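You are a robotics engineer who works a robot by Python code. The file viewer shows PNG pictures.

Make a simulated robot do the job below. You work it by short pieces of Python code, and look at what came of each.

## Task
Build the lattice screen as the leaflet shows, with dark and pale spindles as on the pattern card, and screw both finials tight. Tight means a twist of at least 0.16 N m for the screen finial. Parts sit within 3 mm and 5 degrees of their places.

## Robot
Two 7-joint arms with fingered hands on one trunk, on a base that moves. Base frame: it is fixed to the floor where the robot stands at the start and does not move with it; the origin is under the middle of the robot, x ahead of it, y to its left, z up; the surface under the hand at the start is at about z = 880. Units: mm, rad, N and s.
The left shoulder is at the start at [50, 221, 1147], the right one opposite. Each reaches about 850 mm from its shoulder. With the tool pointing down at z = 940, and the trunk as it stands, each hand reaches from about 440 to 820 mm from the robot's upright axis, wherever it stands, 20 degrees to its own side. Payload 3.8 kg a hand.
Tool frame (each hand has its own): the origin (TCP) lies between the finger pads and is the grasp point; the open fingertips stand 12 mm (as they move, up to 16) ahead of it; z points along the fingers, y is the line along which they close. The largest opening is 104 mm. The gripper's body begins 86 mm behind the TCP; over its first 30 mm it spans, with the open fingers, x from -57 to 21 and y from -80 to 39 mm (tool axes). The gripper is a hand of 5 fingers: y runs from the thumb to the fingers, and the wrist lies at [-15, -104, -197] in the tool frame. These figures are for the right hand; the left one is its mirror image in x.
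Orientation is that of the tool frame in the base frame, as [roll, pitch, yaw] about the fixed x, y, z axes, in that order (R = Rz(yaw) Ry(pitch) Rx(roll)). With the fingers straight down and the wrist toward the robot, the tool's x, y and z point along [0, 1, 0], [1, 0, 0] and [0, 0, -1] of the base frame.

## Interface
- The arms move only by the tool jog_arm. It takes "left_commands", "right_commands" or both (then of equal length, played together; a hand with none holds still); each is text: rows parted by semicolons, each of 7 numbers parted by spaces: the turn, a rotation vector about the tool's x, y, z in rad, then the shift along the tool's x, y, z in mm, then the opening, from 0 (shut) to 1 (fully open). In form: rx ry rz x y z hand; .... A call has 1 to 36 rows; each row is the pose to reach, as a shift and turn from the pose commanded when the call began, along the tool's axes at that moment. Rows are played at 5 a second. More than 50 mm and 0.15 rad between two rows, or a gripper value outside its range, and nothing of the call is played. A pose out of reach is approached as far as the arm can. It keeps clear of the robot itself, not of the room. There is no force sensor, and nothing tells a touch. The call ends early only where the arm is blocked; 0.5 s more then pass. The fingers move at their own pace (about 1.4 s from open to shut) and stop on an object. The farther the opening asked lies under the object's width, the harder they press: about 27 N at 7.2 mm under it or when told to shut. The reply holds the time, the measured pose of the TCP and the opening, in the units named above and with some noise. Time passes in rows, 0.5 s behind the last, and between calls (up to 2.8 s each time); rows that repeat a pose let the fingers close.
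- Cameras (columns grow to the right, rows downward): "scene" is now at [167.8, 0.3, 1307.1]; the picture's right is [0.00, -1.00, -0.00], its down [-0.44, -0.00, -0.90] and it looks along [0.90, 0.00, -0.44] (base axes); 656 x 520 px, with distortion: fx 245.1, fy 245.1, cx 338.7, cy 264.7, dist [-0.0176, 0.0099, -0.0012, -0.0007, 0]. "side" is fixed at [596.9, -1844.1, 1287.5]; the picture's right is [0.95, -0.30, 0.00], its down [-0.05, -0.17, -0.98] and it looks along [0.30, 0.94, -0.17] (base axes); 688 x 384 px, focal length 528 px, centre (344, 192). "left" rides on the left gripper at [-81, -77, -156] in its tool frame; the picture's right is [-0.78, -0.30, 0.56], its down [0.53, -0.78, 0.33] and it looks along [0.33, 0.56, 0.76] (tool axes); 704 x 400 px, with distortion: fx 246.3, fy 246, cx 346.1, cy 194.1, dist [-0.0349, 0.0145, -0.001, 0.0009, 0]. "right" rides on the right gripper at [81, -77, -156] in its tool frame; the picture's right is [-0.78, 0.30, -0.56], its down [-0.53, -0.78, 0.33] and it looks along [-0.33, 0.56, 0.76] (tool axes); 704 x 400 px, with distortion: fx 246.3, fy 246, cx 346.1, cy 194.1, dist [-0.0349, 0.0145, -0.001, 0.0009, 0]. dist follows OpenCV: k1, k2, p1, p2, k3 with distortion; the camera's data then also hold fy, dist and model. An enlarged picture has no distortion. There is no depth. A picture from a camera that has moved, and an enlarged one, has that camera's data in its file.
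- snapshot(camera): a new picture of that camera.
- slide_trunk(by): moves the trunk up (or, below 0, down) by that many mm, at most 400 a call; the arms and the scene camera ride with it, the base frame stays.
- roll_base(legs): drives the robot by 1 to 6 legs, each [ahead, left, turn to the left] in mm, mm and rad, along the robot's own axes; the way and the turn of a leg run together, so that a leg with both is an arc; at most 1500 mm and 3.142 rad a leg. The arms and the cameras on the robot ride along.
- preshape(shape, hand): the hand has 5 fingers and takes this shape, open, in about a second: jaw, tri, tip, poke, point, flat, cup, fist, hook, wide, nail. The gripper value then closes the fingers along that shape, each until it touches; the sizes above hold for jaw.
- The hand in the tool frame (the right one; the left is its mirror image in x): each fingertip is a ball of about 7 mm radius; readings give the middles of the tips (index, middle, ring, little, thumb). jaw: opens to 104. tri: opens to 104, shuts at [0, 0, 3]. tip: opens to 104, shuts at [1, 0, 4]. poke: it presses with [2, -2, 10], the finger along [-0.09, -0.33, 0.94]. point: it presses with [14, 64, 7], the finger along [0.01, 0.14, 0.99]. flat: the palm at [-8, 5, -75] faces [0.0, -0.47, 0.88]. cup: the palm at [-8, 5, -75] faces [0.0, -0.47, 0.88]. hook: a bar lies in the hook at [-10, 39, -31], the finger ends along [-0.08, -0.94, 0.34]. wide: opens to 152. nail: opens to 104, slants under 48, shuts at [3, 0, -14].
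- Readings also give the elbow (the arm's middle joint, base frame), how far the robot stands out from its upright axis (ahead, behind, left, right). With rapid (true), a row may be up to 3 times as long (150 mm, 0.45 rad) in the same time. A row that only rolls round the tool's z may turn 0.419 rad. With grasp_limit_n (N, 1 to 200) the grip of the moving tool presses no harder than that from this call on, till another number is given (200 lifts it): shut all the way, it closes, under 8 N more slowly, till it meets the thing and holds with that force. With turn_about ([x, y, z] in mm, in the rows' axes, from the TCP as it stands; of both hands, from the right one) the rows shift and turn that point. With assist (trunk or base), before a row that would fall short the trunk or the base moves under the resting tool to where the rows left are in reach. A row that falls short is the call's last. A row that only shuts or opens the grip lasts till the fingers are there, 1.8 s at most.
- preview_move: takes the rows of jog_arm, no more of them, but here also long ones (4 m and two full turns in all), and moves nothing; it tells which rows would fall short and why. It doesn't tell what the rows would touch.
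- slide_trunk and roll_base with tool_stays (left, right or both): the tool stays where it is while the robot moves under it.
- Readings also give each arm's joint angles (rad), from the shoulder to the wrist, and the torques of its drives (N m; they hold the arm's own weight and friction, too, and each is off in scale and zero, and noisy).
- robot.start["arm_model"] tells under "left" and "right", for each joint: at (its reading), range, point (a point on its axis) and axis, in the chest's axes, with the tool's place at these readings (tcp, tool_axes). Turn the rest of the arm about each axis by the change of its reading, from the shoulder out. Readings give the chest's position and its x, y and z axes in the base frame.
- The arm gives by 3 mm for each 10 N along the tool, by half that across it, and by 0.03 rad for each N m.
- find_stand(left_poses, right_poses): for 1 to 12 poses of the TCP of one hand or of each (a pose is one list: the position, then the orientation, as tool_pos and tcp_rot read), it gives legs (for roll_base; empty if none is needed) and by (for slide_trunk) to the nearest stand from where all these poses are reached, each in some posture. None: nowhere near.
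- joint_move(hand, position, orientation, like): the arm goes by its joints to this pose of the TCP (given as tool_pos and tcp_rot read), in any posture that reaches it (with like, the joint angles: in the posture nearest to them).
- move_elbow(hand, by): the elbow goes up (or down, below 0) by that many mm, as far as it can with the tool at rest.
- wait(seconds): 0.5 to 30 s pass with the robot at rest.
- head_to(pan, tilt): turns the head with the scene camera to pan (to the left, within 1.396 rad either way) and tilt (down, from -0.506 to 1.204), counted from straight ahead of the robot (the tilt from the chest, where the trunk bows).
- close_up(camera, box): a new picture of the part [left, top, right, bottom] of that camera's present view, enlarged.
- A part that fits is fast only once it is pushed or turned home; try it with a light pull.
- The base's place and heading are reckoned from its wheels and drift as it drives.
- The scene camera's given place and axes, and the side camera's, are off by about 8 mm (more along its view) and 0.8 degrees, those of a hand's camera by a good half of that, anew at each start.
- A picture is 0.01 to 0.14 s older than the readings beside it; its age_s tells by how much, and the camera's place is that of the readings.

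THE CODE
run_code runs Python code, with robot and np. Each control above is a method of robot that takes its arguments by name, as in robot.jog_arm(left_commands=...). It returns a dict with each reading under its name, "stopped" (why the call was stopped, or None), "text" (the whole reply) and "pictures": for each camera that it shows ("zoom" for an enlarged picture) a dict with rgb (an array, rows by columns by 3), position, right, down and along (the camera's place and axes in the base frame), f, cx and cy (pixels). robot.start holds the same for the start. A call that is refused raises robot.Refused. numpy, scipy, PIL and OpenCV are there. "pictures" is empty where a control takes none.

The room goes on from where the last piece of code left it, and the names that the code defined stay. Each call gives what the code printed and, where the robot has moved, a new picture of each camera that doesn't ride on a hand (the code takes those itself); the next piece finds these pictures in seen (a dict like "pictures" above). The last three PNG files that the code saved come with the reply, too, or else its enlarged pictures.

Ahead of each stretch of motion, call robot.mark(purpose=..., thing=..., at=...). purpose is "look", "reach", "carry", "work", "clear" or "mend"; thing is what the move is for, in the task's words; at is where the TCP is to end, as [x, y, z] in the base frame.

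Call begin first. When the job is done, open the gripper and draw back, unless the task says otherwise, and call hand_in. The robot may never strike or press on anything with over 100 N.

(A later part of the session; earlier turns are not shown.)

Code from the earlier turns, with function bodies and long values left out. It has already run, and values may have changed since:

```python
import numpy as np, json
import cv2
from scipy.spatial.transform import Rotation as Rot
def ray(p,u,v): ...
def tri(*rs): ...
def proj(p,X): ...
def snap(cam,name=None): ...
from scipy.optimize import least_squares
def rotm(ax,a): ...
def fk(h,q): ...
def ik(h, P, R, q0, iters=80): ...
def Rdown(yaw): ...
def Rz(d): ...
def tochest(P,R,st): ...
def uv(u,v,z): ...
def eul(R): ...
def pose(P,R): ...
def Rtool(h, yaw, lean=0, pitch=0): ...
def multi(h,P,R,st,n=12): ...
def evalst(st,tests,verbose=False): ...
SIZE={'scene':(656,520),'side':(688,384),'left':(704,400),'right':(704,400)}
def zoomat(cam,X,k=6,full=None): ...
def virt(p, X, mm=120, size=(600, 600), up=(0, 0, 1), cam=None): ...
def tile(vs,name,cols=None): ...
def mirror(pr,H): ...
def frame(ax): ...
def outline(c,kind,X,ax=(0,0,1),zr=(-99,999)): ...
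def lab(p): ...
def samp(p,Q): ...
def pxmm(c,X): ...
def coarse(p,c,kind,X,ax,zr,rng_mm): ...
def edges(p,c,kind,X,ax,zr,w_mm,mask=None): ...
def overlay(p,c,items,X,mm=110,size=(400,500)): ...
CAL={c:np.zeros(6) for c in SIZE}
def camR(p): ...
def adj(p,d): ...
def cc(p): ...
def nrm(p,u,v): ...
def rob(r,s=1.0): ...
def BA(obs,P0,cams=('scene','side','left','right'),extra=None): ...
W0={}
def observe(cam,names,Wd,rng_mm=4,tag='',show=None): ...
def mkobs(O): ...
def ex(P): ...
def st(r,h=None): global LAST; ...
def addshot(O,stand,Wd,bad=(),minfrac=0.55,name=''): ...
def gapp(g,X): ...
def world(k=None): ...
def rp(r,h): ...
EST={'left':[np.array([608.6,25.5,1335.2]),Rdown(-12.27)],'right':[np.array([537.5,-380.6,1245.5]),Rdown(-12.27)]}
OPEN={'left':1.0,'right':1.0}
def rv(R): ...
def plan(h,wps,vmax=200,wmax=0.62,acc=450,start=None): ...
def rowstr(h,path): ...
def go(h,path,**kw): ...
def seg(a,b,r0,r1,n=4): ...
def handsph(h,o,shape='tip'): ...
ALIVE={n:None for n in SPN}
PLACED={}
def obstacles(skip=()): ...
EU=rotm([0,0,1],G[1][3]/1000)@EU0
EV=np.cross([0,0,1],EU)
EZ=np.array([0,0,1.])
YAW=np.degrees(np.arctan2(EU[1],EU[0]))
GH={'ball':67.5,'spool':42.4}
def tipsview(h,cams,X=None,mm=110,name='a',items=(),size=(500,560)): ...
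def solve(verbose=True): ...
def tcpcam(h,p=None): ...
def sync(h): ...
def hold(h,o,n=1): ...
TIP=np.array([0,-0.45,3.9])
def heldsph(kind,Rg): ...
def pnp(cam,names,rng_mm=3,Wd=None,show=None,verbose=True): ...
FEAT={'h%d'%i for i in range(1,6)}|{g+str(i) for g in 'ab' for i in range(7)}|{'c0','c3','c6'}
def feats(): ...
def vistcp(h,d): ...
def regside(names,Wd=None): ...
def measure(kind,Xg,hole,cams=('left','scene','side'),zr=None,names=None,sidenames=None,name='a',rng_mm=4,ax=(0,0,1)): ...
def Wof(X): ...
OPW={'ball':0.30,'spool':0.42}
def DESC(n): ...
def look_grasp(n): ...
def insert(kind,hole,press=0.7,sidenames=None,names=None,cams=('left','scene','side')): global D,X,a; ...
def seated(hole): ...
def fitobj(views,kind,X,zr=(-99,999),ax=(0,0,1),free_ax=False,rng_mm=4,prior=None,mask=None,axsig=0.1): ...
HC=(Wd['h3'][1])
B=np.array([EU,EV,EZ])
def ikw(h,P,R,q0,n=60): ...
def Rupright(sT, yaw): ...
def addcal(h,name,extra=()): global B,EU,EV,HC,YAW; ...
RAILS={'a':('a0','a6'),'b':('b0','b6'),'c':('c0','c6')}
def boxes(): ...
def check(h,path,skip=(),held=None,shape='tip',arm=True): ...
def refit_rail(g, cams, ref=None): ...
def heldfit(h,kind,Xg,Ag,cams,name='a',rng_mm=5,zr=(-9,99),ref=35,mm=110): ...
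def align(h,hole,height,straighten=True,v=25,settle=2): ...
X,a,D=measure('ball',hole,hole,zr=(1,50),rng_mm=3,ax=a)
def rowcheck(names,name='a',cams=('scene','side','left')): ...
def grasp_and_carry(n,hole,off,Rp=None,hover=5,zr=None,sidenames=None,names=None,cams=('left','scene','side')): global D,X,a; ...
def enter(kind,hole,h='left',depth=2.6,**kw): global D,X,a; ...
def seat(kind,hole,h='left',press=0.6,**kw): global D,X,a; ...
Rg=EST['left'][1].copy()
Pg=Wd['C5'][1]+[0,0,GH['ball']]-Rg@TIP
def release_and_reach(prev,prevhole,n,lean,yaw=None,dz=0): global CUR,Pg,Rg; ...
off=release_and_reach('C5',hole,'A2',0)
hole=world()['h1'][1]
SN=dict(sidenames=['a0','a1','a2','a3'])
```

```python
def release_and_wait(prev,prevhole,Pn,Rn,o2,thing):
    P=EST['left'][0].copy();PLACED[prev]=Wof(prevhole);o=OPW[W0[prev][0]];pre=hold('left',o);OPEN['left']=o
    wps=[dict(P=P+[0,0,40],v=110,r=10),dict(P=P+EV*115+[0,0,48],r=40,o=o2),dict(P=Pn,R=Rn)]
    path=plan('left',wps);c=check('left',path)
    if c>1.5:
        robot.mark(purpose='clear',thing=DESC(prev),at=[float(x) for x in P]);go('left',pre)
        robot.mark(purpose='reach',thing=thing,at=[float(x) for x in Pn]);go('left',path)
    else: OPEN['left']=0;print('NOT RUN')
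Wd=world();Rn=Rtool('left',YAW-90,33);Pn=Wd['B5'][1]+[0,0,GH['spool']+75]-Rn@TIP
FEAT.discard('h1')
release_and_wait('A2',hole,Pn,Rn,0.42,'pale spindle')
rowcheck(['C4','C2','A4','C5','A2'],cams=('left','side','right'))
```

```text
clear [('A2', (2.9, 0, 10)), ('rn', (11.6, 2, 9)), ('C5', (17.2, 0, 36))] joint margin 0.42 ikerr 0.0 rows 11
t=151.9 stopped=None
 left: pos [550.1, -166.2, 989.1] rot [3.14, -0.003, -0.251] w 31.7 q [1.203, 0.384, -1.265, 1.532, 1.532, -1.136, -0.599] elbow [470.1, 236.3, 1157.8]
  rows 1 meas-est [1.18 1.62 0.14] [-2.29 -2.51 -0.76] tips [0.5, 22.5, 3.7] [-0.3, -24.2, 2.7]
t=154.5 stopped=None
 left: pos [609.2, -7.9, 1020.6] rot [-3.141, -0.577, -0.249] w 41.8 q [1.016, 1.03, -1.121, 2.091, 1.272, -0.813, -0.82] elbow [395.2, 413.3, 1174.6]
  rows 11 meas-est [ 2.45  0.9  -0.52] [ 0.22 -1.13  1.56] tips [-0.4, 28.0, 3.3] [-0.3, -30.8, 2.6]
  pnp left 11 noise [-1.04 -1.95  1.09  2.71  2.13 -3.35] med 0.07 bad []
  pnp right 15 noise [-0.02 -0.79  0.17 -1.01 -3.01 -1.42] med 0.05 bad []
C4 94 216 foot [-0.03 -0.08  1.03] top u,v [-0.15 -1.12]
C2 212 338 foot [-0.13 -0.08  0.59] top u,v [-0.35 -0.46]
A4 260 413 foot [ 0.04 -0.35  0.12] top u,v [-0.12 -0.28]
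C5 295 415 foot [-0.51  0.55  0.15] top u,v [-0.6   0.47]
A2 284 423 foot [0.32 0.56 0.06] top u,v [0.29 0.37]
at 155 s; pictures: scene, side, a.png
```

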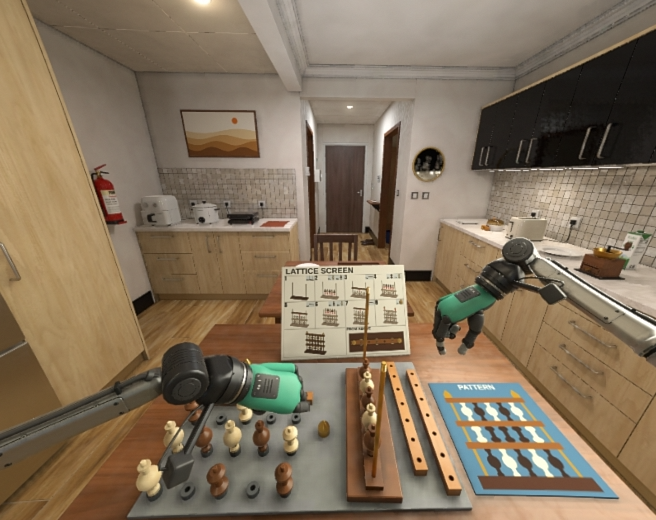

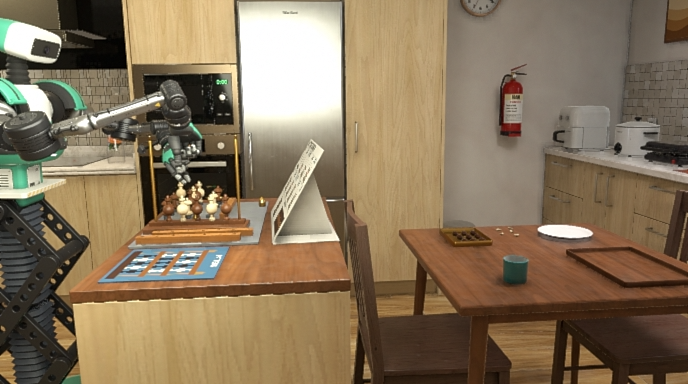

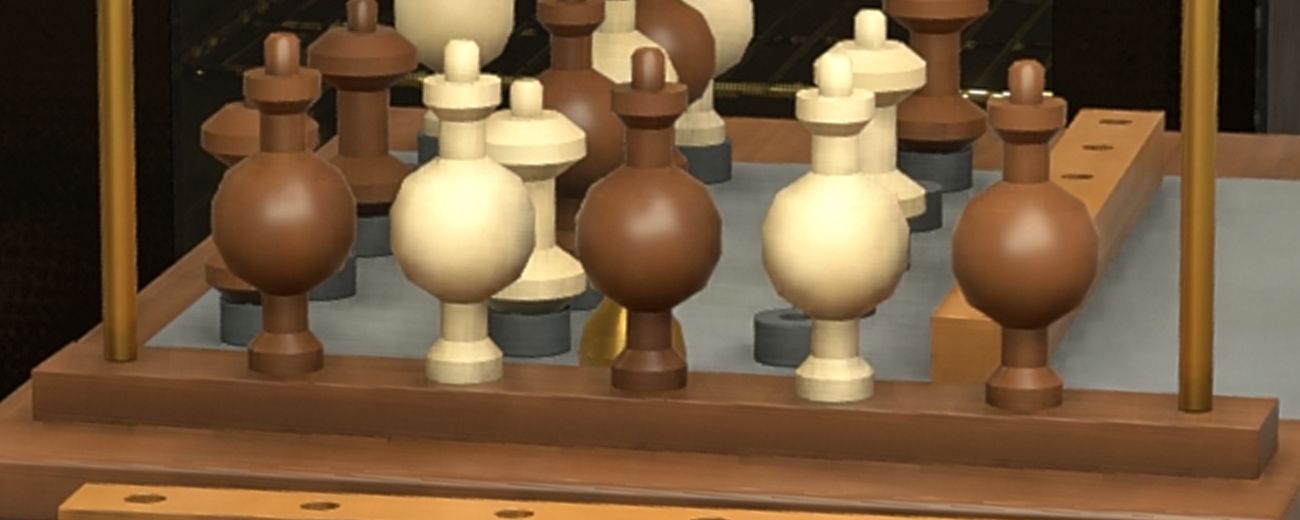

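```python
for n in ['C4','C2','A4','C5','A2']:
    W0['k'+n]=('hole',W0[n][1].copy());FEAT.add('k'+n)
O=observe('scene',[n for n in feats() if n[0]=='k'],world(),2,show='b')
Wd=world();Dd={c:pnp(c,feats()+(list(ALIVE) if c=='scene' else []))[0] for c in('scene','right','left')};Dd['side']=CAL['side'];ims=[]
for n in('rn','rf'):
    vw=[]
    for c in('scene','right','side'):
        z=zoomat(c,Wd[n][1]-[0,0,8]);cz=adj(z,Dd[c]);X1,_,inf=fitobj([(z,cz)],'rod',Wd[n][1],zr=(-25,9),rng_mm=1.5,prior=lambda x:np.array([(x[:3]-Wd[n][1])@((Wd[n][1]-cz['position'])/np.linalg.norm(Wd[n][1]-cz['position']))*5]))
        print(n,c,B@(X1-Wd[n][1]),inf['inl'],inf['n']);ims.append(overlay(z,cz,[('rod',Wd[n][1],(0,0,1))],Wd[n][1]-[0,0,8],36,(260,330)))
tile(ims,'a')
```

```text
pnp scene 28 noise [-0.23  0.13 -0.42  0.13  0.16 -0.32] med 0.08 bad []
  pnp right 17 noise [-0.13 -0.85  0.21 -1.17 -2.77 -1.55] med 0.06 bad []
  pnp left 8 noise [-0.74 -2.01  1.05  2.58  1.57 -3.67] med 0.14 bad []
rn scene [-0.18  0.11 -0.23] 102 108
rn right [0. 0. 0.] 0 0
rn side [-0.41 -0.16 -0.49] 43 99
rf scene [0.03 0.3  0.  ] 66 106
rf right [-0.28  0.37  0.47] 81 110
rf side [-0.68 -0.08  0.37] 54 99
at 155 s; pictures: b.png, a.png
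```

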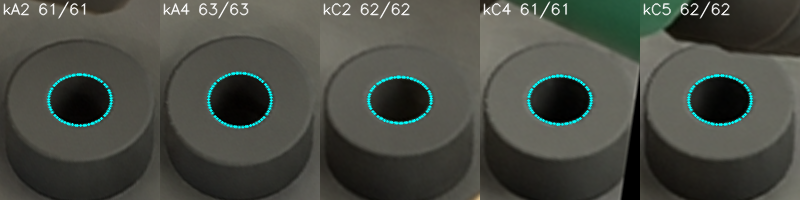

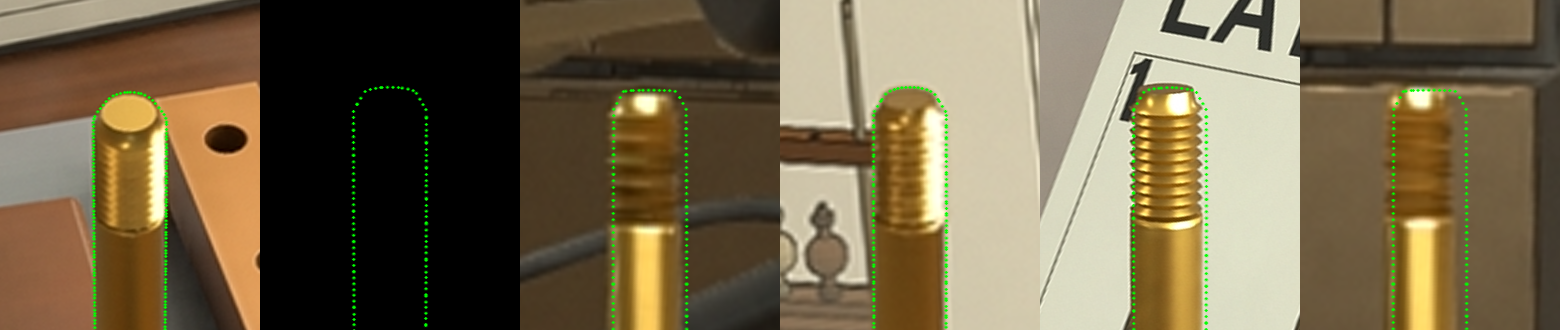

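```python
W0['rn']=('rod',W0['rn'][1]-0.3*EU+0.1*EV);W0['rf']=('rod',W0['rf'][1]-0.3*EU+0.3*EV)
EST['right'][0]=vistcp('right',Dd['right'])[0]
Wd=world();eb=Wd['b6'][1]-Wd['b0'][1];yb=np.degrees(np.arctan2(eb[1],eb[0]))+90;Rb=Rtool('right',yb,0)
Gb=Wd['b3'][1]+[0,0,-9.0];Pb=Gb-Rb@np.array([0,-0.4,3.5])
robot.mark(purpose='reach',thing='first rail',at=[float(x) for x in Pb])
r=robot.preshape(shape='tri',hand='right');st(r,'right');print(r['right_fingertips']);OPEN['right']=1.0
path=plan('right',[dict(P=Pb+[0,0,90],R=Rb,o=0.34,r=30,v=110),dict(P=Pb+[0,0,28],v=80)])
check('right',path+[(Pb,Rb,0.34)])
go('right',path+[path[-1]]);print(LAST['right_fingertips'])
def tipsview(h,cams,X=None,mm=110,name='a',items=(),size=(500,560),which=(0,4),Dd=None):
    P,R=rp(LAST,h) if not(Dd and h in Dd) else vistcp(h,Dd[h]);T=np.array(LAST[h+'_fingertips'])[list(which)]@R.T+P;X=T.mean(0) if X is None else X;ims=[]
    for cam in cams:
        z=zoomat(cam,X,k=3.5 if cam==h else 6);c=adj(z,Dd[cam]) if Dd and cam in Dd else cc(z);v=virt(z,X,mm,size,cam=c);im=v['rgb'].copy()
        for t_ in T:
            q=proj(v,t_);cv2.circle(im,(int(q[0]*16),int(q[1]*16)),int(7*pxmm(v,t_)*16),(255,0,0),1,cv2.LINE_AA,4)
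        for kind,Xo,ax in items:
            Pm,N=outline(v,kind,np.array(Xo,float),ax)
            for q in proj(v,Pm@frame(ax).T+Xo): cv2.circle(im,(int(q[0]*16),int(q[1]*16)),12,(0,255,0),-1,cv2.LINE_AA,4)
        ims.append(im)
    tile(ims,name)
d,_=pnp('right',feats());P,R=vistcp('right',d);print('vis-est',P-EST['right'][0],rv(R@EST['right'][1].T)*1000)
tipsview('right',['right','scene','side'],X=Gb+[0,0,20],which=(0,1,4),Dd={'right':d})
```

```text
t=155.4 stopped=None
 right: pos [595.7, -348.7, 1101.5] rot [-3.14, -0.001, 2.922] w 96.0 q [1.285, 0.801, -0.913, 1.237, 1.819, -1.641, -1.141] elbow [271.4, -455.7, 1210.1]
[[8.1, 54.7, 4.3], [-9.4, 56.1, 4.7], [-25.2, -6.7, -54.4], [-36.1, -7.7, -61.8], [0.2, -58.1, 2.0]]
  clear [] joint margin 0.42 ikerr 0.0 rows 11
  boxes {'mat': (3.0, 10, 0), 'rail a': (4.5, 10, 1), 'rail b': (4.8, 10, 10)}
t=158.4 stopped=None
 right: pos [606.1, -326.9, 931.3] rot [-3.14, -0.003, 2.922] w 34.2 q [1.035, 0.717, -0.984, 1.136, 1.74, -1.375, -1.337] elbow [270.1, -430.5, 1151.8]
  rows 11 meas-est [ 1.22 -1.22 -0.8 ] [-0.9   3.28  2.55] tips [7.8, 24.1, 4.1] [-0.1, -26.6, 3.3]
[[7.8, 24.1, 4.1], [-9.3, 25.7, 4.1], [-25.2, -6.7, -54.4], [-36.1, -7.7, -61.8], [-0.1, -26.6, 3.3]]
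  pnp right 11 noise [ 0.16 -0.04  0.62  0.12 -0.89 -1.16] med 0.07 bad []
vis-est [ 0.08 -2.23 -0.85] [-0.58  5.64  3.51]
at 158 s; pictures: scene, side, a.png
```

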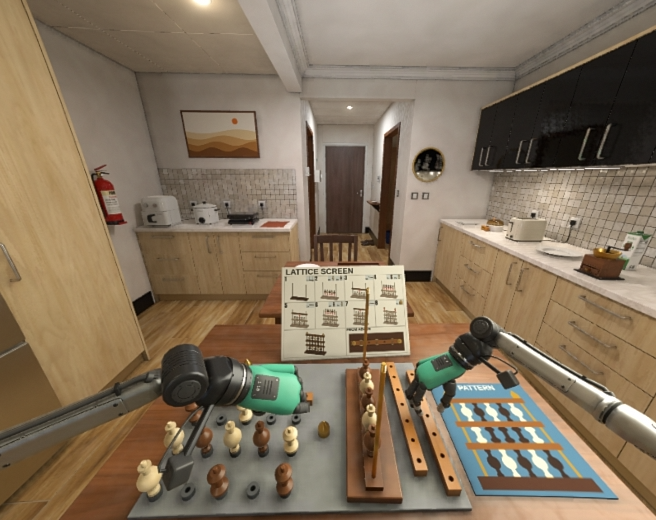

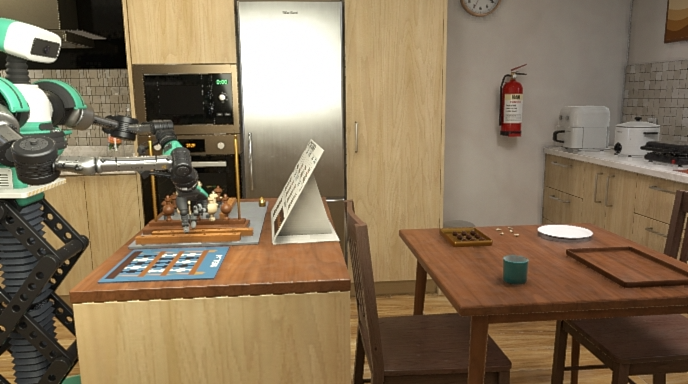

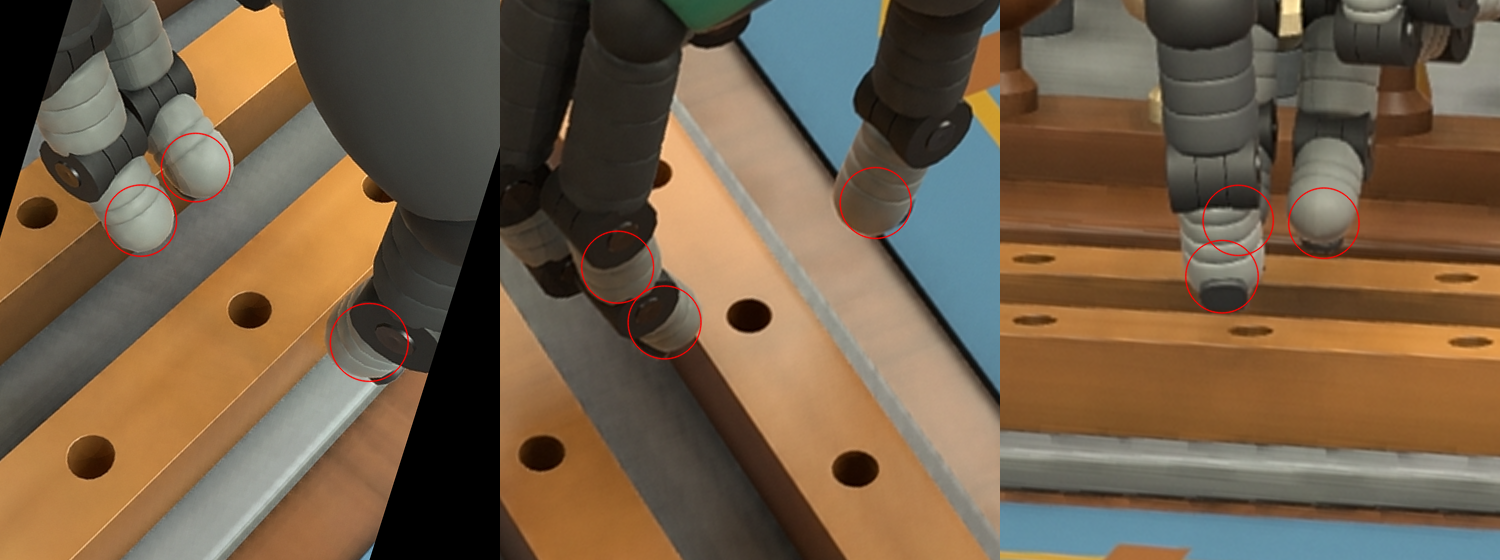

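```python
EST['right']=[P.copy(),R.copy()]
TIP3=np.array([-0.4,-0.8,3.7]);Pb=Gb-Rb@TIP3
OFFS=np.array([-128,-88,-44,0,44,88,128.])
def railsph(R0,ctop): # rail as spheres in the tool frame; ctop: centre of top face in tool
    return np.array([np.r_[ctop+R0@np.array([s,0,-10]),15] for s in np.linspace(-135,135,19)])
RrT=Rb.T@np.c_[eb/np.linalg.norm(eb),np.cross(EZ,eb/np.linalg.norm(eb)),EZ];cT=Rb.T@(Wd['b3'][1]-Pb)
p1=plan('right',[dict(P=Pb,R=Rb,v=50)])
RODC=(Wd['rn'][1]+Wd['rf'][1])/2;Rh=B.T@RrT.T;Ph=RODC+[0,0,20+22]-Rh@cT
o=OPEN['right'];OPEN['right']=0
p2=plan('right',[dict(P=Pb+[0,0,30],v=60,r=10),dict(P=np.r_[Pb[:2],Ph[2]+14]+EV*25,R=Rh,r=50),dict(P=Ph+[0,0,10],r=15,v=130),dict(P=Ph,v=50)],start=(Pb,Rb),vmax=170)
check('right',p2,held=railsph(RrT,cT),skip=('rail b',));print(len(p1),len(p2));OPEN['right']=o
go('right',p1)
for n in list(FEAT):
    if n[0]=='b': FEAT.discard(n)
RAILS.pop('b')
robot.mark(purpose='carry',thing='first rail',at=[float(x) for x in HC+[0,0,90]-Rh@cT])
go('right',[(Pb,Rb,0.0)]+p2+[p2[-1]],grasp_limit_n=14);print(LAST['right_fingertips'])
snap('right','a')
```

```text
clear [('rn', (16.7, 16, 66)), ('rf', (16.7, 16, 84))] joint margin 0.36 ikerr 0.0 rows 17
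  boxes {'mat': (11.5, 0, 0), 'rail a': (19.4, 0, 2)}
4 17
t=159.7 stopped=None
 right: pos [604.9, -323.7, 909.1] rot [3.135, 0.01, 2.913] w 34.2 q [0.995, 0.703, -0.981, 1.122, 1.728, -1.328, -1.365] elbow [266.3, -431.8, 1139.7]
  rows 4 meas-est [0.33 1.51 4.8 ] [  4.19 -11.22  -6.42] tips [7.8, 24.1, 4.1] [-0.1, -26.6, 3.3]
t=164.8 stopped=None
 right: pos [633.8, -184.3, 1221.2] rot [3.141, 0.002, 2.886] w 19.3 q [1.552, 0.463, -0.953, 1.206, 1.763, -1.639, -0.735] elbow [347.3, -383.0, 1260.5]
  rows 19 meas-est [-1.51  1.67  2.32] [ 0.07 -2.11 -5.35] tips [8.9, 15.4, 4.2] [0.2, -16.6, 3.0]
[[8.9, 15.4, 4.2], [-9.2, 16.6, 4.2], [-25.2, -3.5, -65.9], [-36.5, -5.9, -70.1], [0.2, -16.6, 3.0]]
at 165 s; pictures: scene, side, a.png
```

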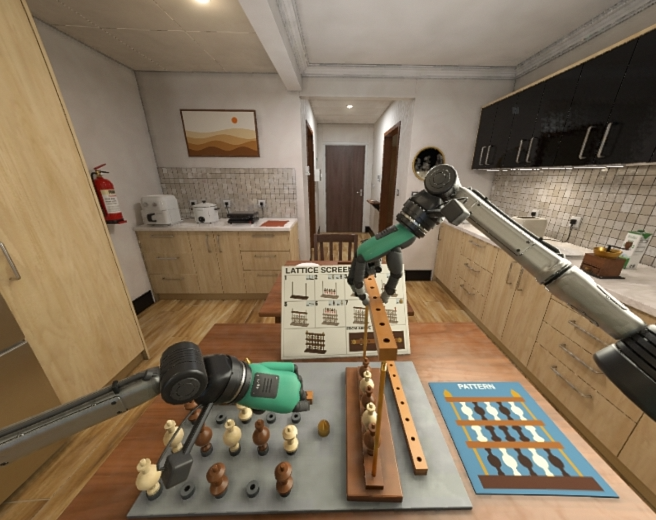

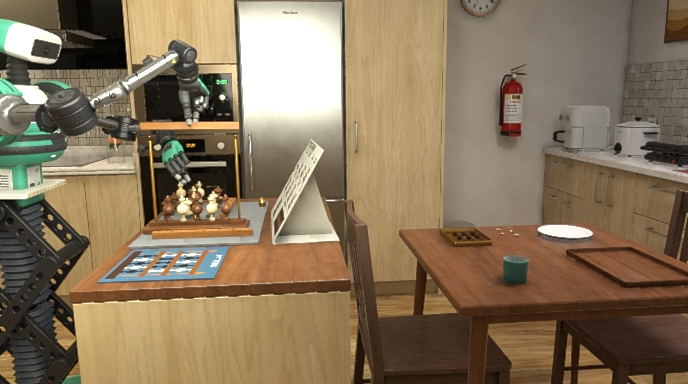

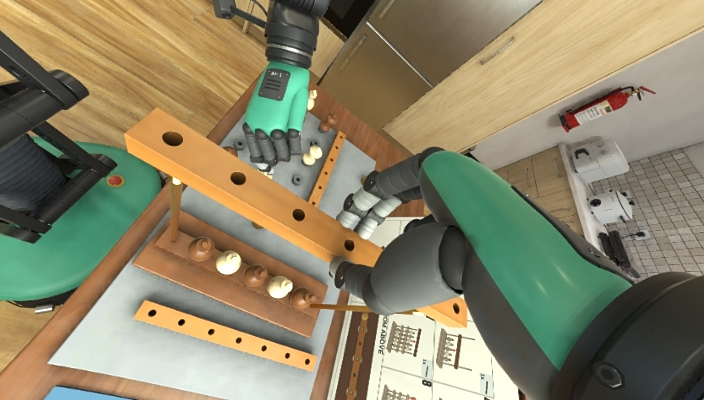

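```python
def railedges(c,C,Rr):
    # model points (rail frame, origin at the top face's middle) with tangents, on edges visible from camera c
    o=Rr.T@(c['position']-C);L,Wh,H=RL,12,20;pts=[];tan=[];kind=[]
    vis={'t':o[2]>0,'b':o[2]<-H,'l':o[1]>Wh,'r':o[1]<-Wh,'n':o[0]<-L,'f':o[0]>L}
    def e(p,q,f1,f2,n):
        if vis[f1] or vis[f2]:
            p=np.array(p,float);q=np.array(q,float)
            for t in np.linspace(0,1,n+2)[1:-1]: pts.append(p+(q-p)*t);tan.append((q-p)/np.linalg.norm(q-p));kind.append(0)
    for y,fy in((Wh,'l'),(-Wh,'r')):
        for z,fz in((0,'t'),(-H,'b')): e([-L,y,z],[L,y,z],fy,fz,70)
    for x,fx in((-L,'n'),(L,'f')):
        for z,fz in((0,'t'),(-H,'b')): e([x,-Wh,z],[x,Wh,z],fx,fz,10)
        for y,fy in((Wh,'l'),(-Wh,'r')): e([x,y,0],[x,y,-H],fx,fy,10)
    if vis['t'] and o[2]/np.linalg.norm(o)>0.15:
        for s in OFFS:
            for th in np.linspace(0,2*np.pi,28,endpoint=False): pts.append(np.array([s+4.7*np.cos(th),4.7*np.sin(th),0]));tan.append(np.array([-np.sin(th),np.cos(th),0]));kind.append(1)
    return np.array(pts),np.array(tan),np.array(kind)
RL=145.
def railviews(C,Rr,cams,Dd):
    vw=[]
    for cam in cams:
        full=snap(cam);cf=adj(full,Dd[cam]);got=[]
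        for s in (-128,128,-66,0,66):
            Xs=C+Rr@np.array([s,0,-6]);q=proj(cf,Xs);Wp,Hp=SIZE[cam]
            if (Xs-cf['position'])@cf['along']<30 or not(0<q[0]<Wp and 0<q[1]<Hp): continue
            if any(all(5<proj(c,Xs+Rr@np.array([k,0,0]))[0]<Wp-5 and 5<proj(c,Xs+Rr@np.array([k,0,0]))[1]<Hp-5 for k in(-25,25)) for z,c in got): continue
            o,dv=ray(full,*q);z=zoomat(cam,o+300*dv,k=4 if cam in('left','right') and np.linalg.norm(Xs-cf['position'])<260 else 6,full=full);got.append((z,adj(z,Dd[cam])))
        vw+=got
    return vw
def railfit(C,Rr,vw,ws=(3,2,1.2,0.7,0.5),name='a',ref=None):
    C=np.array(C,float);C_0=C.copy();R_0=Rr.copy()
    for it,w_mm in enumerate(ws):
        Es=[]
        for p,c in vw:
            Pm,Tn,kd=railedges(c,C,Rr);Xw=Pm@Rr.T+C;dep=(Xw-c['position'])@c['along'];m=dep>20;Pm,Tn,kd,Xw,dep=Pm[m],Tn[m],kd[m],Xw[m],dep[m]
            Q=proj(c,Xw);T2=proj(c,Xw+0.1*Tn@Rr.T)-Q;N=np.c_[-T2[:,1],T2[:,0]];N/=np.linalg.norm(N,axis=1)[:,None]
            s=np.linalg.norm(proj(c,Xw+0.1*np.cross(np.cross(Xw-c['position'],N[:,:1]*c['right']+N[:,1:]*c['down']),Xw-c['position'])/np.linalg.norm(Xw-c['position'],axis=1)[:,None]**2)-Q,axis=1)*10
            t=np.linspace(-1,1,61);w=np.maximum(w_mm*s,2.5);off=t[None]*w[:,None];QQ=Q[:,None]+N[:,None]*off[...,None]
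            g=np.linalg.norm(samp(p,QQ+N[:,None]*0.7)-samp(p,QQ-N[:,None]*0.7),axis=-1);ok=~np.isnan(g).any(1);g=np.nan_to_num(g)
            i=(np.minimum(g,14+0.2*g)*np.exp(-0.5*(t*1.2)**2)).argmax(1);ar=np.arange(len(i));gm=g[ar,i];ok&=(gm>2.5)&(i>0)&(i<60)
            ww=np.clip(g-0.6*gm[:,None],0,None)*(np.abs(off-off[ar,i][:,None])<2.0);o_=(ww*off).sum(1)/(ww.sum(1)+1e-9)
            Es.append((Pm[ok],N[ok],(Q+N*o_[:,None])[ok],s[ok],kd[ok]))
        def res(x):
            R2=Rr@Rot.from_rotvec(x[3:]/np.array([20,128,128])).as_matrix()
            return np.concatenate([((proj(c,Pm@R2.T+C+x[:3])-E)*N).sum(1)/s if len(Pm) else np.zeros(0) for (p,c),(Pm,N,E,s,kd) in zip(vw,Es)]+[x*0.02])
        s_=least_squares(res,np.zeros(6),loss='cauchy',f_scale=max(0.15,w_mm/5));C=C+s_.x[:3];Rr=Rr@Rot.from_rotvec(s_.x[3:]/np.array([20,128,128])).as_matrix()
    r=s_.fun[:-6];Wd=world();out=[]
    for sgn,n in((-1,'rn'),(1,'rf')):
        out.append(B@(C+Rr@np.array([128*sgn,0,-20])-(Wd[n][1] if ref is None else np.r_[Wd[n][1][:2],ref])))
    print('  rail',int((np.abs(r)<0.3).sum()),'/',len(r),'near hole-rod',out[0],'far',out[1],'roll deg',round(float(np.degrees(Rr[2,1])),2))
    ims=[]
    for sgn in(-1,1):
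        Xs=C+Rr@np.array([122*sgn,0,-12]);done=set()
        for p,c in vw:
            q=proj(c,Xs);Hp,Wp=p['rgb'].shape[:2]
            if p['cam'] in done or not(30<q[0]<Wp-30 and 30<q[1]<Hp-30): continue
            done.add(p['cam']);v=virt(p,Xs,75,(330,380),cam=c);im=v['rgb'].copy();Pm,_,_=railedges(v,C,Rr)
            for q in proj(v,Pm@Rr.T+C): cv2.circle(im,(int(np.clip(q[0],-999,999)*16),int(np.clip(q[1],-999,999)*16)),16,(0,255,0),-1,cv2.LINE_AA,4)
            ims.append(im)
    if ims: tile(ims,name,min(len(ims),4))
    return C,Rr
refit_rail('a',['scene'])
Dd={'scene':pnp('scene',feats()+list(ALIVE))[0],'right':pnp('right',feats()+['rn','rf'])[0],'side':CAL['side']}
P,R=vistcp('right',Dd['right']);print(P-EST['right'][0])
Cg=P+R@cT-[0,0,4];vw=railviews(Cg,R@RrT,['right','scene','side'],Dd);print([p['cam'] for p,c in vw])
C,Rr=railfit(Cg,R@RrT,vw,ws=(5,3,2,1.2,0.7,0.5))
print('top centre in tool',R.T@(C-P),cT)
```

```text
pnp scene 13 noise [ 0.06 -0.08 -0.08 -0.51 -0.05 -0.33] med 0.12 bad []
rail a 7 [-0.07  0.16  0.27] 0.1362254599227981
  pnp scene 20 noise [ 0.01  0.23 -0.27  0.02  0.07 -0.26] med 0.11 bad []
  pnp right 12 noise [-0.87 -1.52  0.95  0.56 -2.31  0.29] med 0.08 bad []
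[-3.03  2.09  0.72]
['right', 'right', 'right', 'right', 'scene', 'scene', 'side', 'side']
  rail 918 / 1248 near hole-rod [-4.18 -0.07 20.01] far [-4.2   2.19 18.62] roll deg -1.36
top centre in tool [ 0.24 -0.54 -1.89] [-0.4 -0.8 -5.3]
at 165 s; pictures: a.png
```

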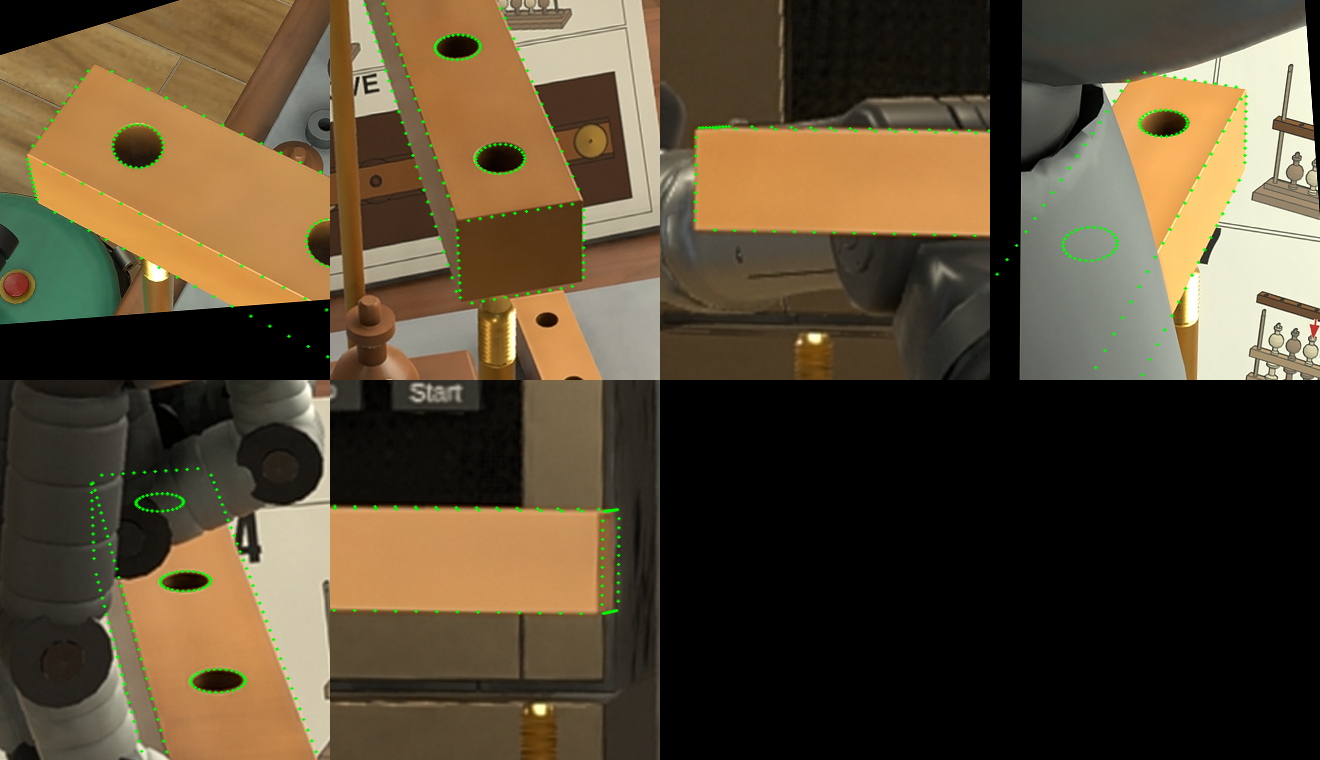

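```python
RL=144.6
def railtarget(z):
    Wd=world();e=Wd['rf'][1]-Wd['rn'][1];e[2]=0;e/=np.linalg.norm(e);c=(Wd['rn'][1]+Wd['rf'][1])/2
    return np.r_[c[:2],z],np.c_[e,np.cross(EZ,e),EZ]
def railpose(h,C,Rr,z,gain=1.0):
    Ct,Rt=railtarget(z);P,R=EST[h];Q=Rot.from_rotvec(rv(Rt@Rr.T)*gain).as_matrix();return Ct+Q@(P-C),Q@R
def railmeasure(h,Cg,Rg_,ws=(3,2,1.2,0.7,0.5),ref=None,name='a',extra=('rn','rf'),cams=None):
    global C,Rr,Dd
    cams=cams or [h,'scene','side']
    Dd={c:(CAL['side'] if c=='side' else pnp(c,feats()+(list(ALIVE) if c=='scene' else list(extra)))[0]) for c in cams}
    C,Rr=railfit(Cg,Rg_,railviews(Cg,Rg_,cams,Dd),ws=ws,ref=ref,name=name)
    P,R=vistcp(h,Dd[h]);print('  vis-est',P-EST[h][0],'top centre in tool',R.T@(C-P),'rail x in tool',R.T@Rr[:,0]*100)
ZT=world()['rn'][1][2]
Pn,Rn=railpose('right',C,Rr,ZT+20+4)
path=plan('right',[dict(P=Pn,R=Rn,v=40)]);go('right',path+[path[-1]])
railmeasure('right',*railtarget(ZT+24))
```

```text
t=165.7 stopped=None
 right: pos [639.5, -187.3, 1204.3] rot [3.115, 0.006, 2.877] w 19.6 q [1.511, 0.476, -0.944, 1.215, 1.756, -1.6, -0.757] elbow [343.5, -388.9, 1253.1]
  rows 4 meas-est [0.59 1.15 0.74] [ 2.44 -1.49 -5.39] tips [8.9, 15.4, 4.2] [0.5, -17.8, 3.0]
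  pnp right 12 noise [-1.18 -1.49  0.58  0.27 -2.41  0.13] med 0.08 bad []
  pnp scene 20 noise [-0.23  0.22 -0.07 -0.16 -0.02 -0.34] med 0.11 bad []
  rail 935 / 1238 near hole-rod [2.42 4.18 2.62] far [ 2.3 -3.   6. ] roll deg 0.5
  vis-est [-0.55  2.4   0.95] top centre in tool [ 0.45 -1.02 -2.  ] rail x in tool [-99.99  -1.41  -1.  ]
at 166 s; pictures: scene, side, a.png
```

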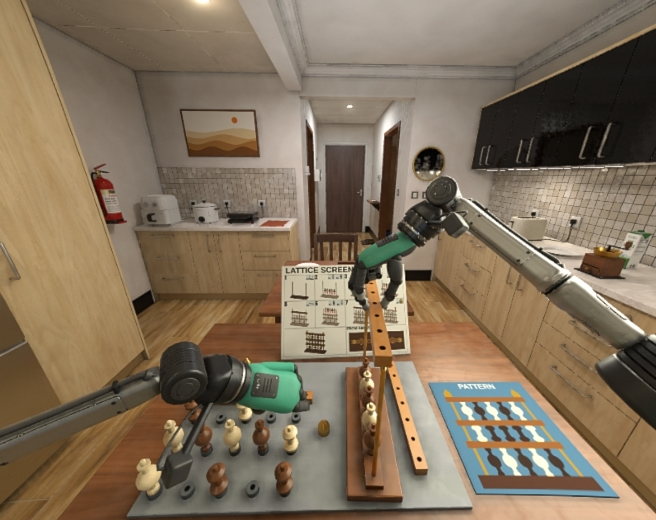

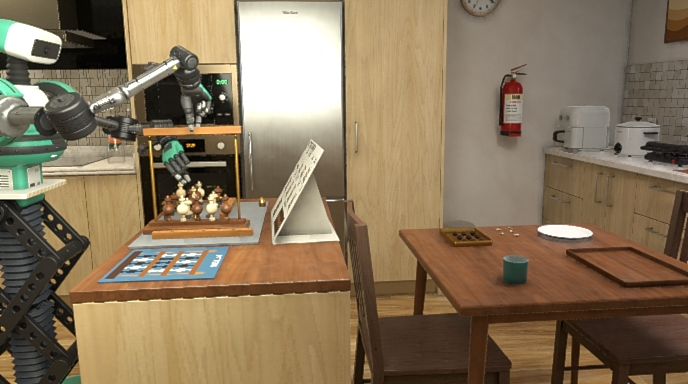

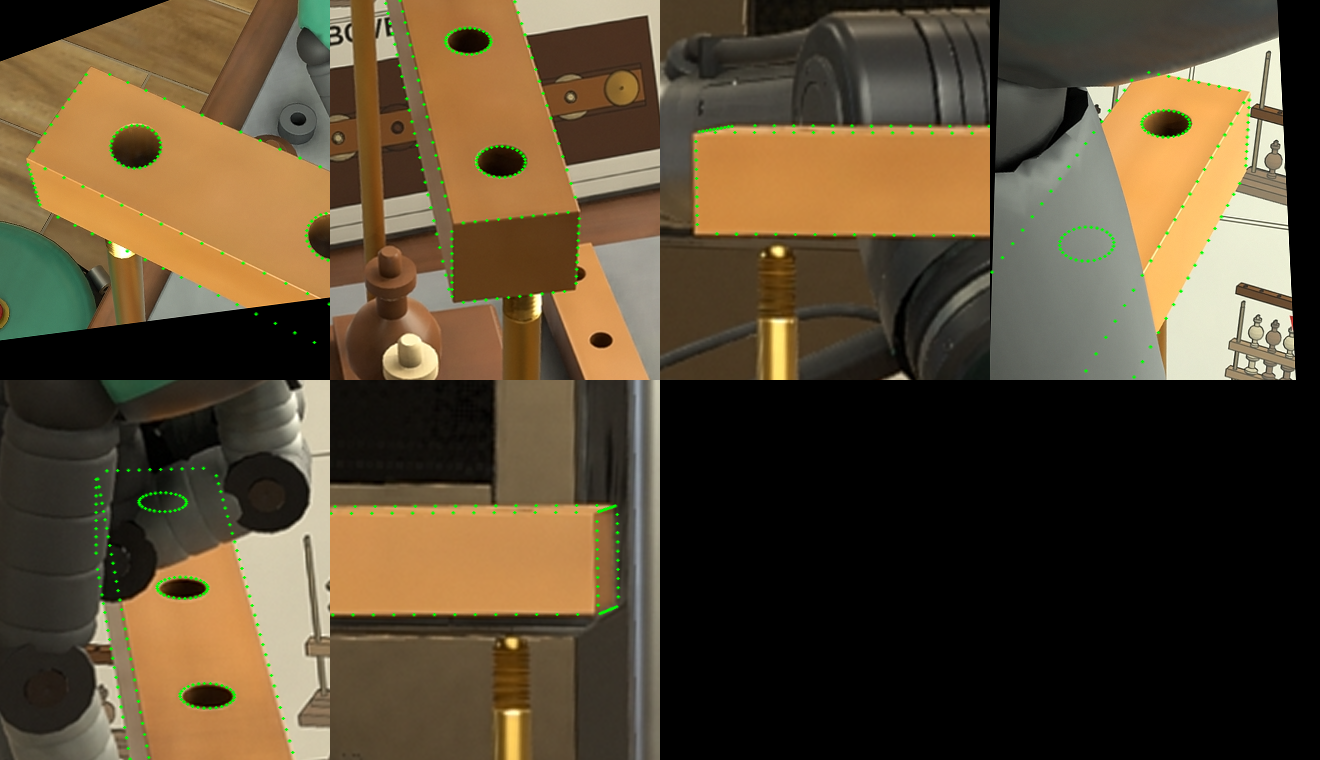

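```python
r=robot.wait(seconds=0.5);st(r,'right');print(r['right_fingertips'])
railmeasure('right',C,Rr)
```

```text
t=166.2 stopped=None
 right: pos [639.5, -187.2, 1204.3] rot [3.116, 0.006, 2.877] w 19.6 q [1.511, 0.476, -0.944, 1.215, 1.756, -1.6, -0.757] elbow [343.5, -388.9, 1253.1]
[[8.9, 15.4, 4.2], [-9.2, 16.2, 2.9], [-25.2, -3.5, -65.9], [-36.5, -5.9, -70.1], [0.5, -17.8, 3.0]]
  pnp right 12 noise [-1.03 -1.1   0.63  0.21 -1.87  0.14] med 0.06 bad []
  pnp scene 20 noise [-0.18  0.2  -0.16 -0.12  0.   -0.3 ] med 0.11 bad []
  rail 1074 / 1367 near hole-rod [2.9  4.1  2.34] far [ 2.78 -3.07  6.12] roll deg 0.45
  vis-est [-0.23  2.26  0.9 ] top centre in tool [ 0.35 -1.02 -1.97] rail x in tool [-99.98  -1.41  -1.11]
at 166 s; pictures: scene, side, a.png
```

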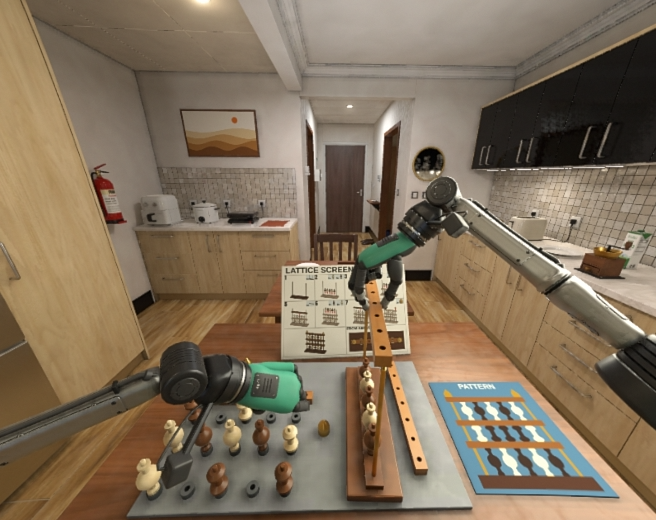

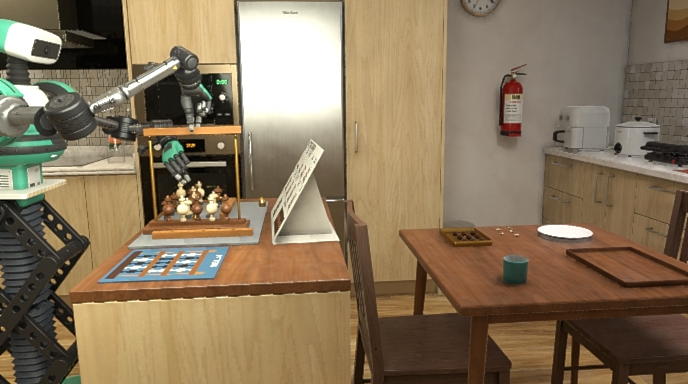

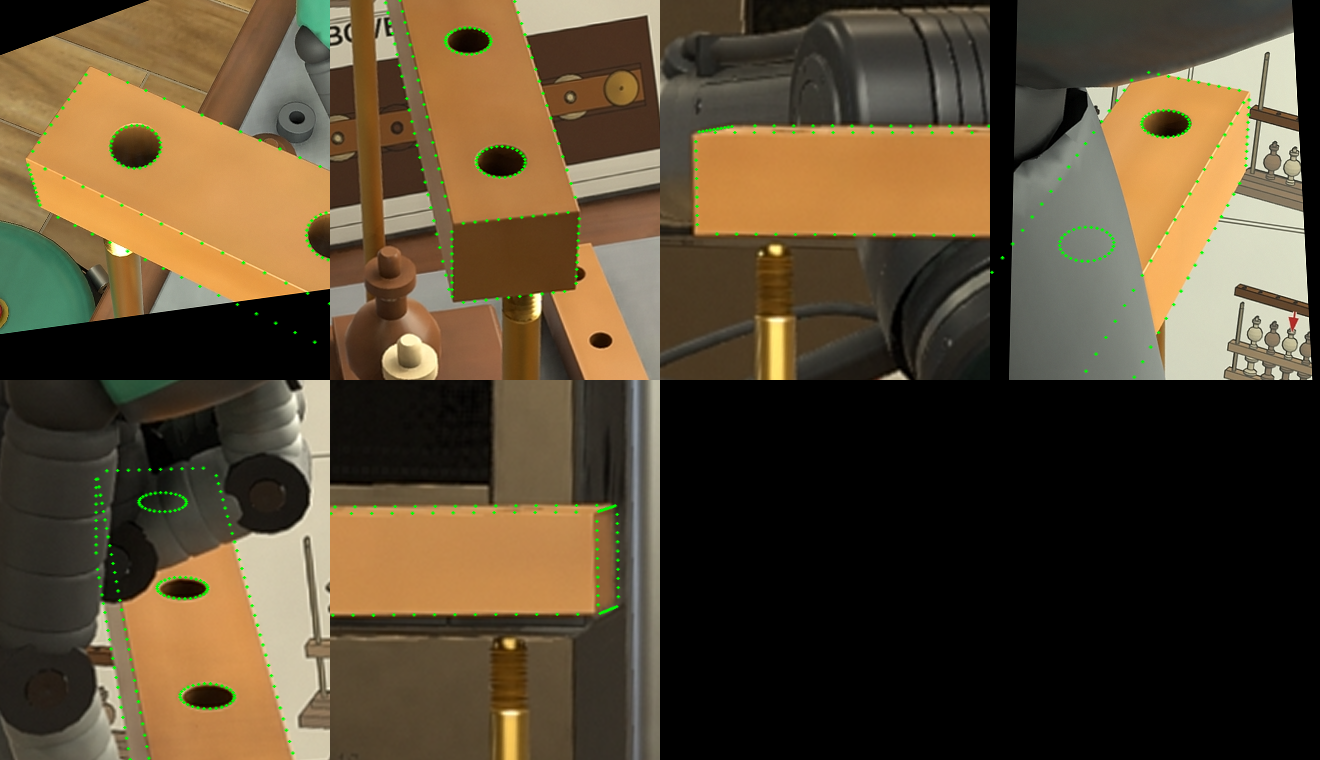

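```python
Pn,Rn=railpose('right',C,Rr,ZT+20+3.2)
path=plan('right',[dict(P=Pn,R=Rn,v=15)]);go('right',path+[path[-1]])
railmeasure('right',*railtarget(ZT+23))
```

```text
t=167.3 stopped=None
 right: pos [634.7, -186.9, 1205.0] rot [3.121, -0.002, 2.907] w 19.7 q [1.51, 0.475, -0.942, 1.213, 1.766, -1.621, -0.773] elbow [343.5, -388.9, 1253.1]
  rows 5 meas-est [-1.64  1.26  2.47] [ 2.35 -8.48 -3.38] tips [8.9, 15.4, 4.2] [-0.9, -18.3, 2.9]
  pnp right 12 noise [-0.96 -1.84  1.24 -3.18 -1.7  -0.23] med 0.1 bad []
  pnp scene 20 noise [-0.23  0.2  -0.04 -0.15 -0.07 -0.39] med 0.12 bad []
  rail 897 / 1229 near hole-rod [-1.71 -0.75  2.24] far [-1.71 -0.63  3.73] roll deg 0.15
  vis-est [-2.13  1.93  0.59] top centre in tool [ 0.44 -0.98 -2.06] rail x in tool [-99.99  -1.17  -1.05]
at 167 s; pictures: scene, side, a.png
```

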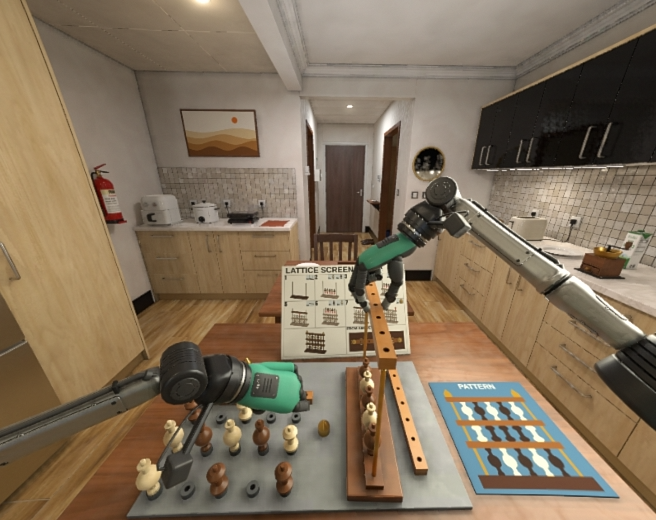

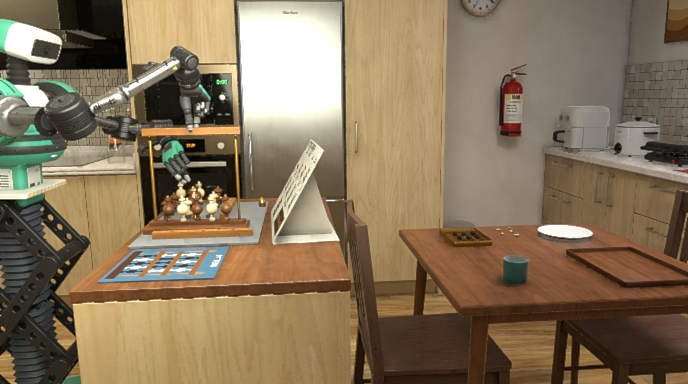

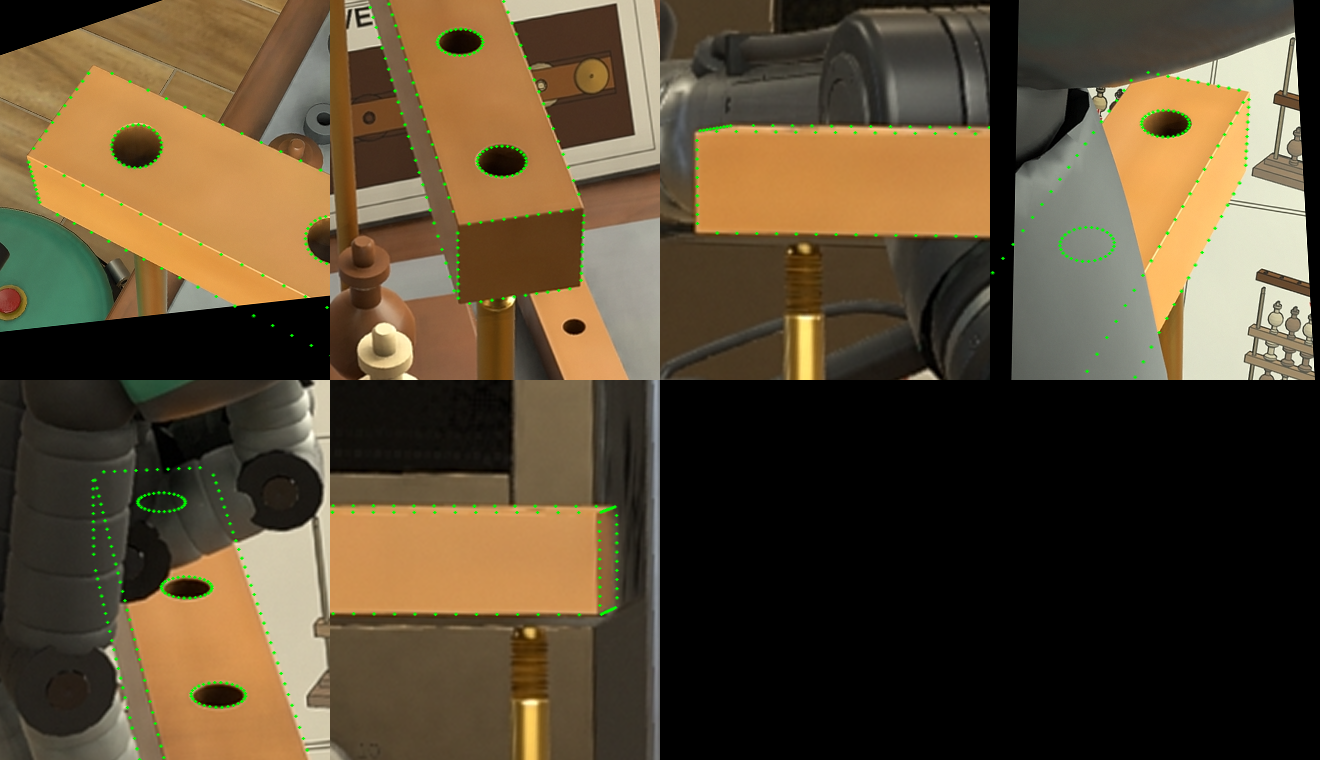

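```python
P,R=EST['right'];d=1.1*EU+0.5*EV
go('right',[(P+d+[0,0,-0.3],R,0),(P+d+[0,0,-0.8],R,0),(P+d+[0,0,-2.5],R,0),(P+d+[0,0,-4.5],R,0),(P+d+[0,0,-6],R,0)])
railmeasure('right',*railtarget(ZT+17))
```

```text
t=168.6 stopped=None
 right: pos [635.7, -186.7, 1200.9] rot [3.118, 0.001, 2.904] w 19.8 q [1.503, 0.471, -0.942, 1.213, 1.763, -1.614, -0.778] elbow [341.3, -386.2, 1248.5]
  rows 5 meas-est [-1.83  1.24  4.37] [  4.56 -12.1   -6.38] tips [8.9, 15.4, 4.2] [-0.9, -18.3, 2.9]
  pnp right 12 noise [-0.72 -1.25  0.41  0.74 -2.08 -1.52] med 0.07 bad []
  pnp scene 21 noise [-0.02  0.12 -0.24 -0.02 -0.14 -0.21] med 0.12 bad []
  rail 892 / 1215 near hole-rod [-0.81 -3.14 -0.15] far [-0.9   3.44  0.27] roll deg -0.43
  vis-est [-2.6   2.54  3.25] top centre in tool [-0.   -0.91 -2.47] rail x in tool [-99.99   1.12  -0.44]
at 169 s; pictures: scene, side, a.png
```

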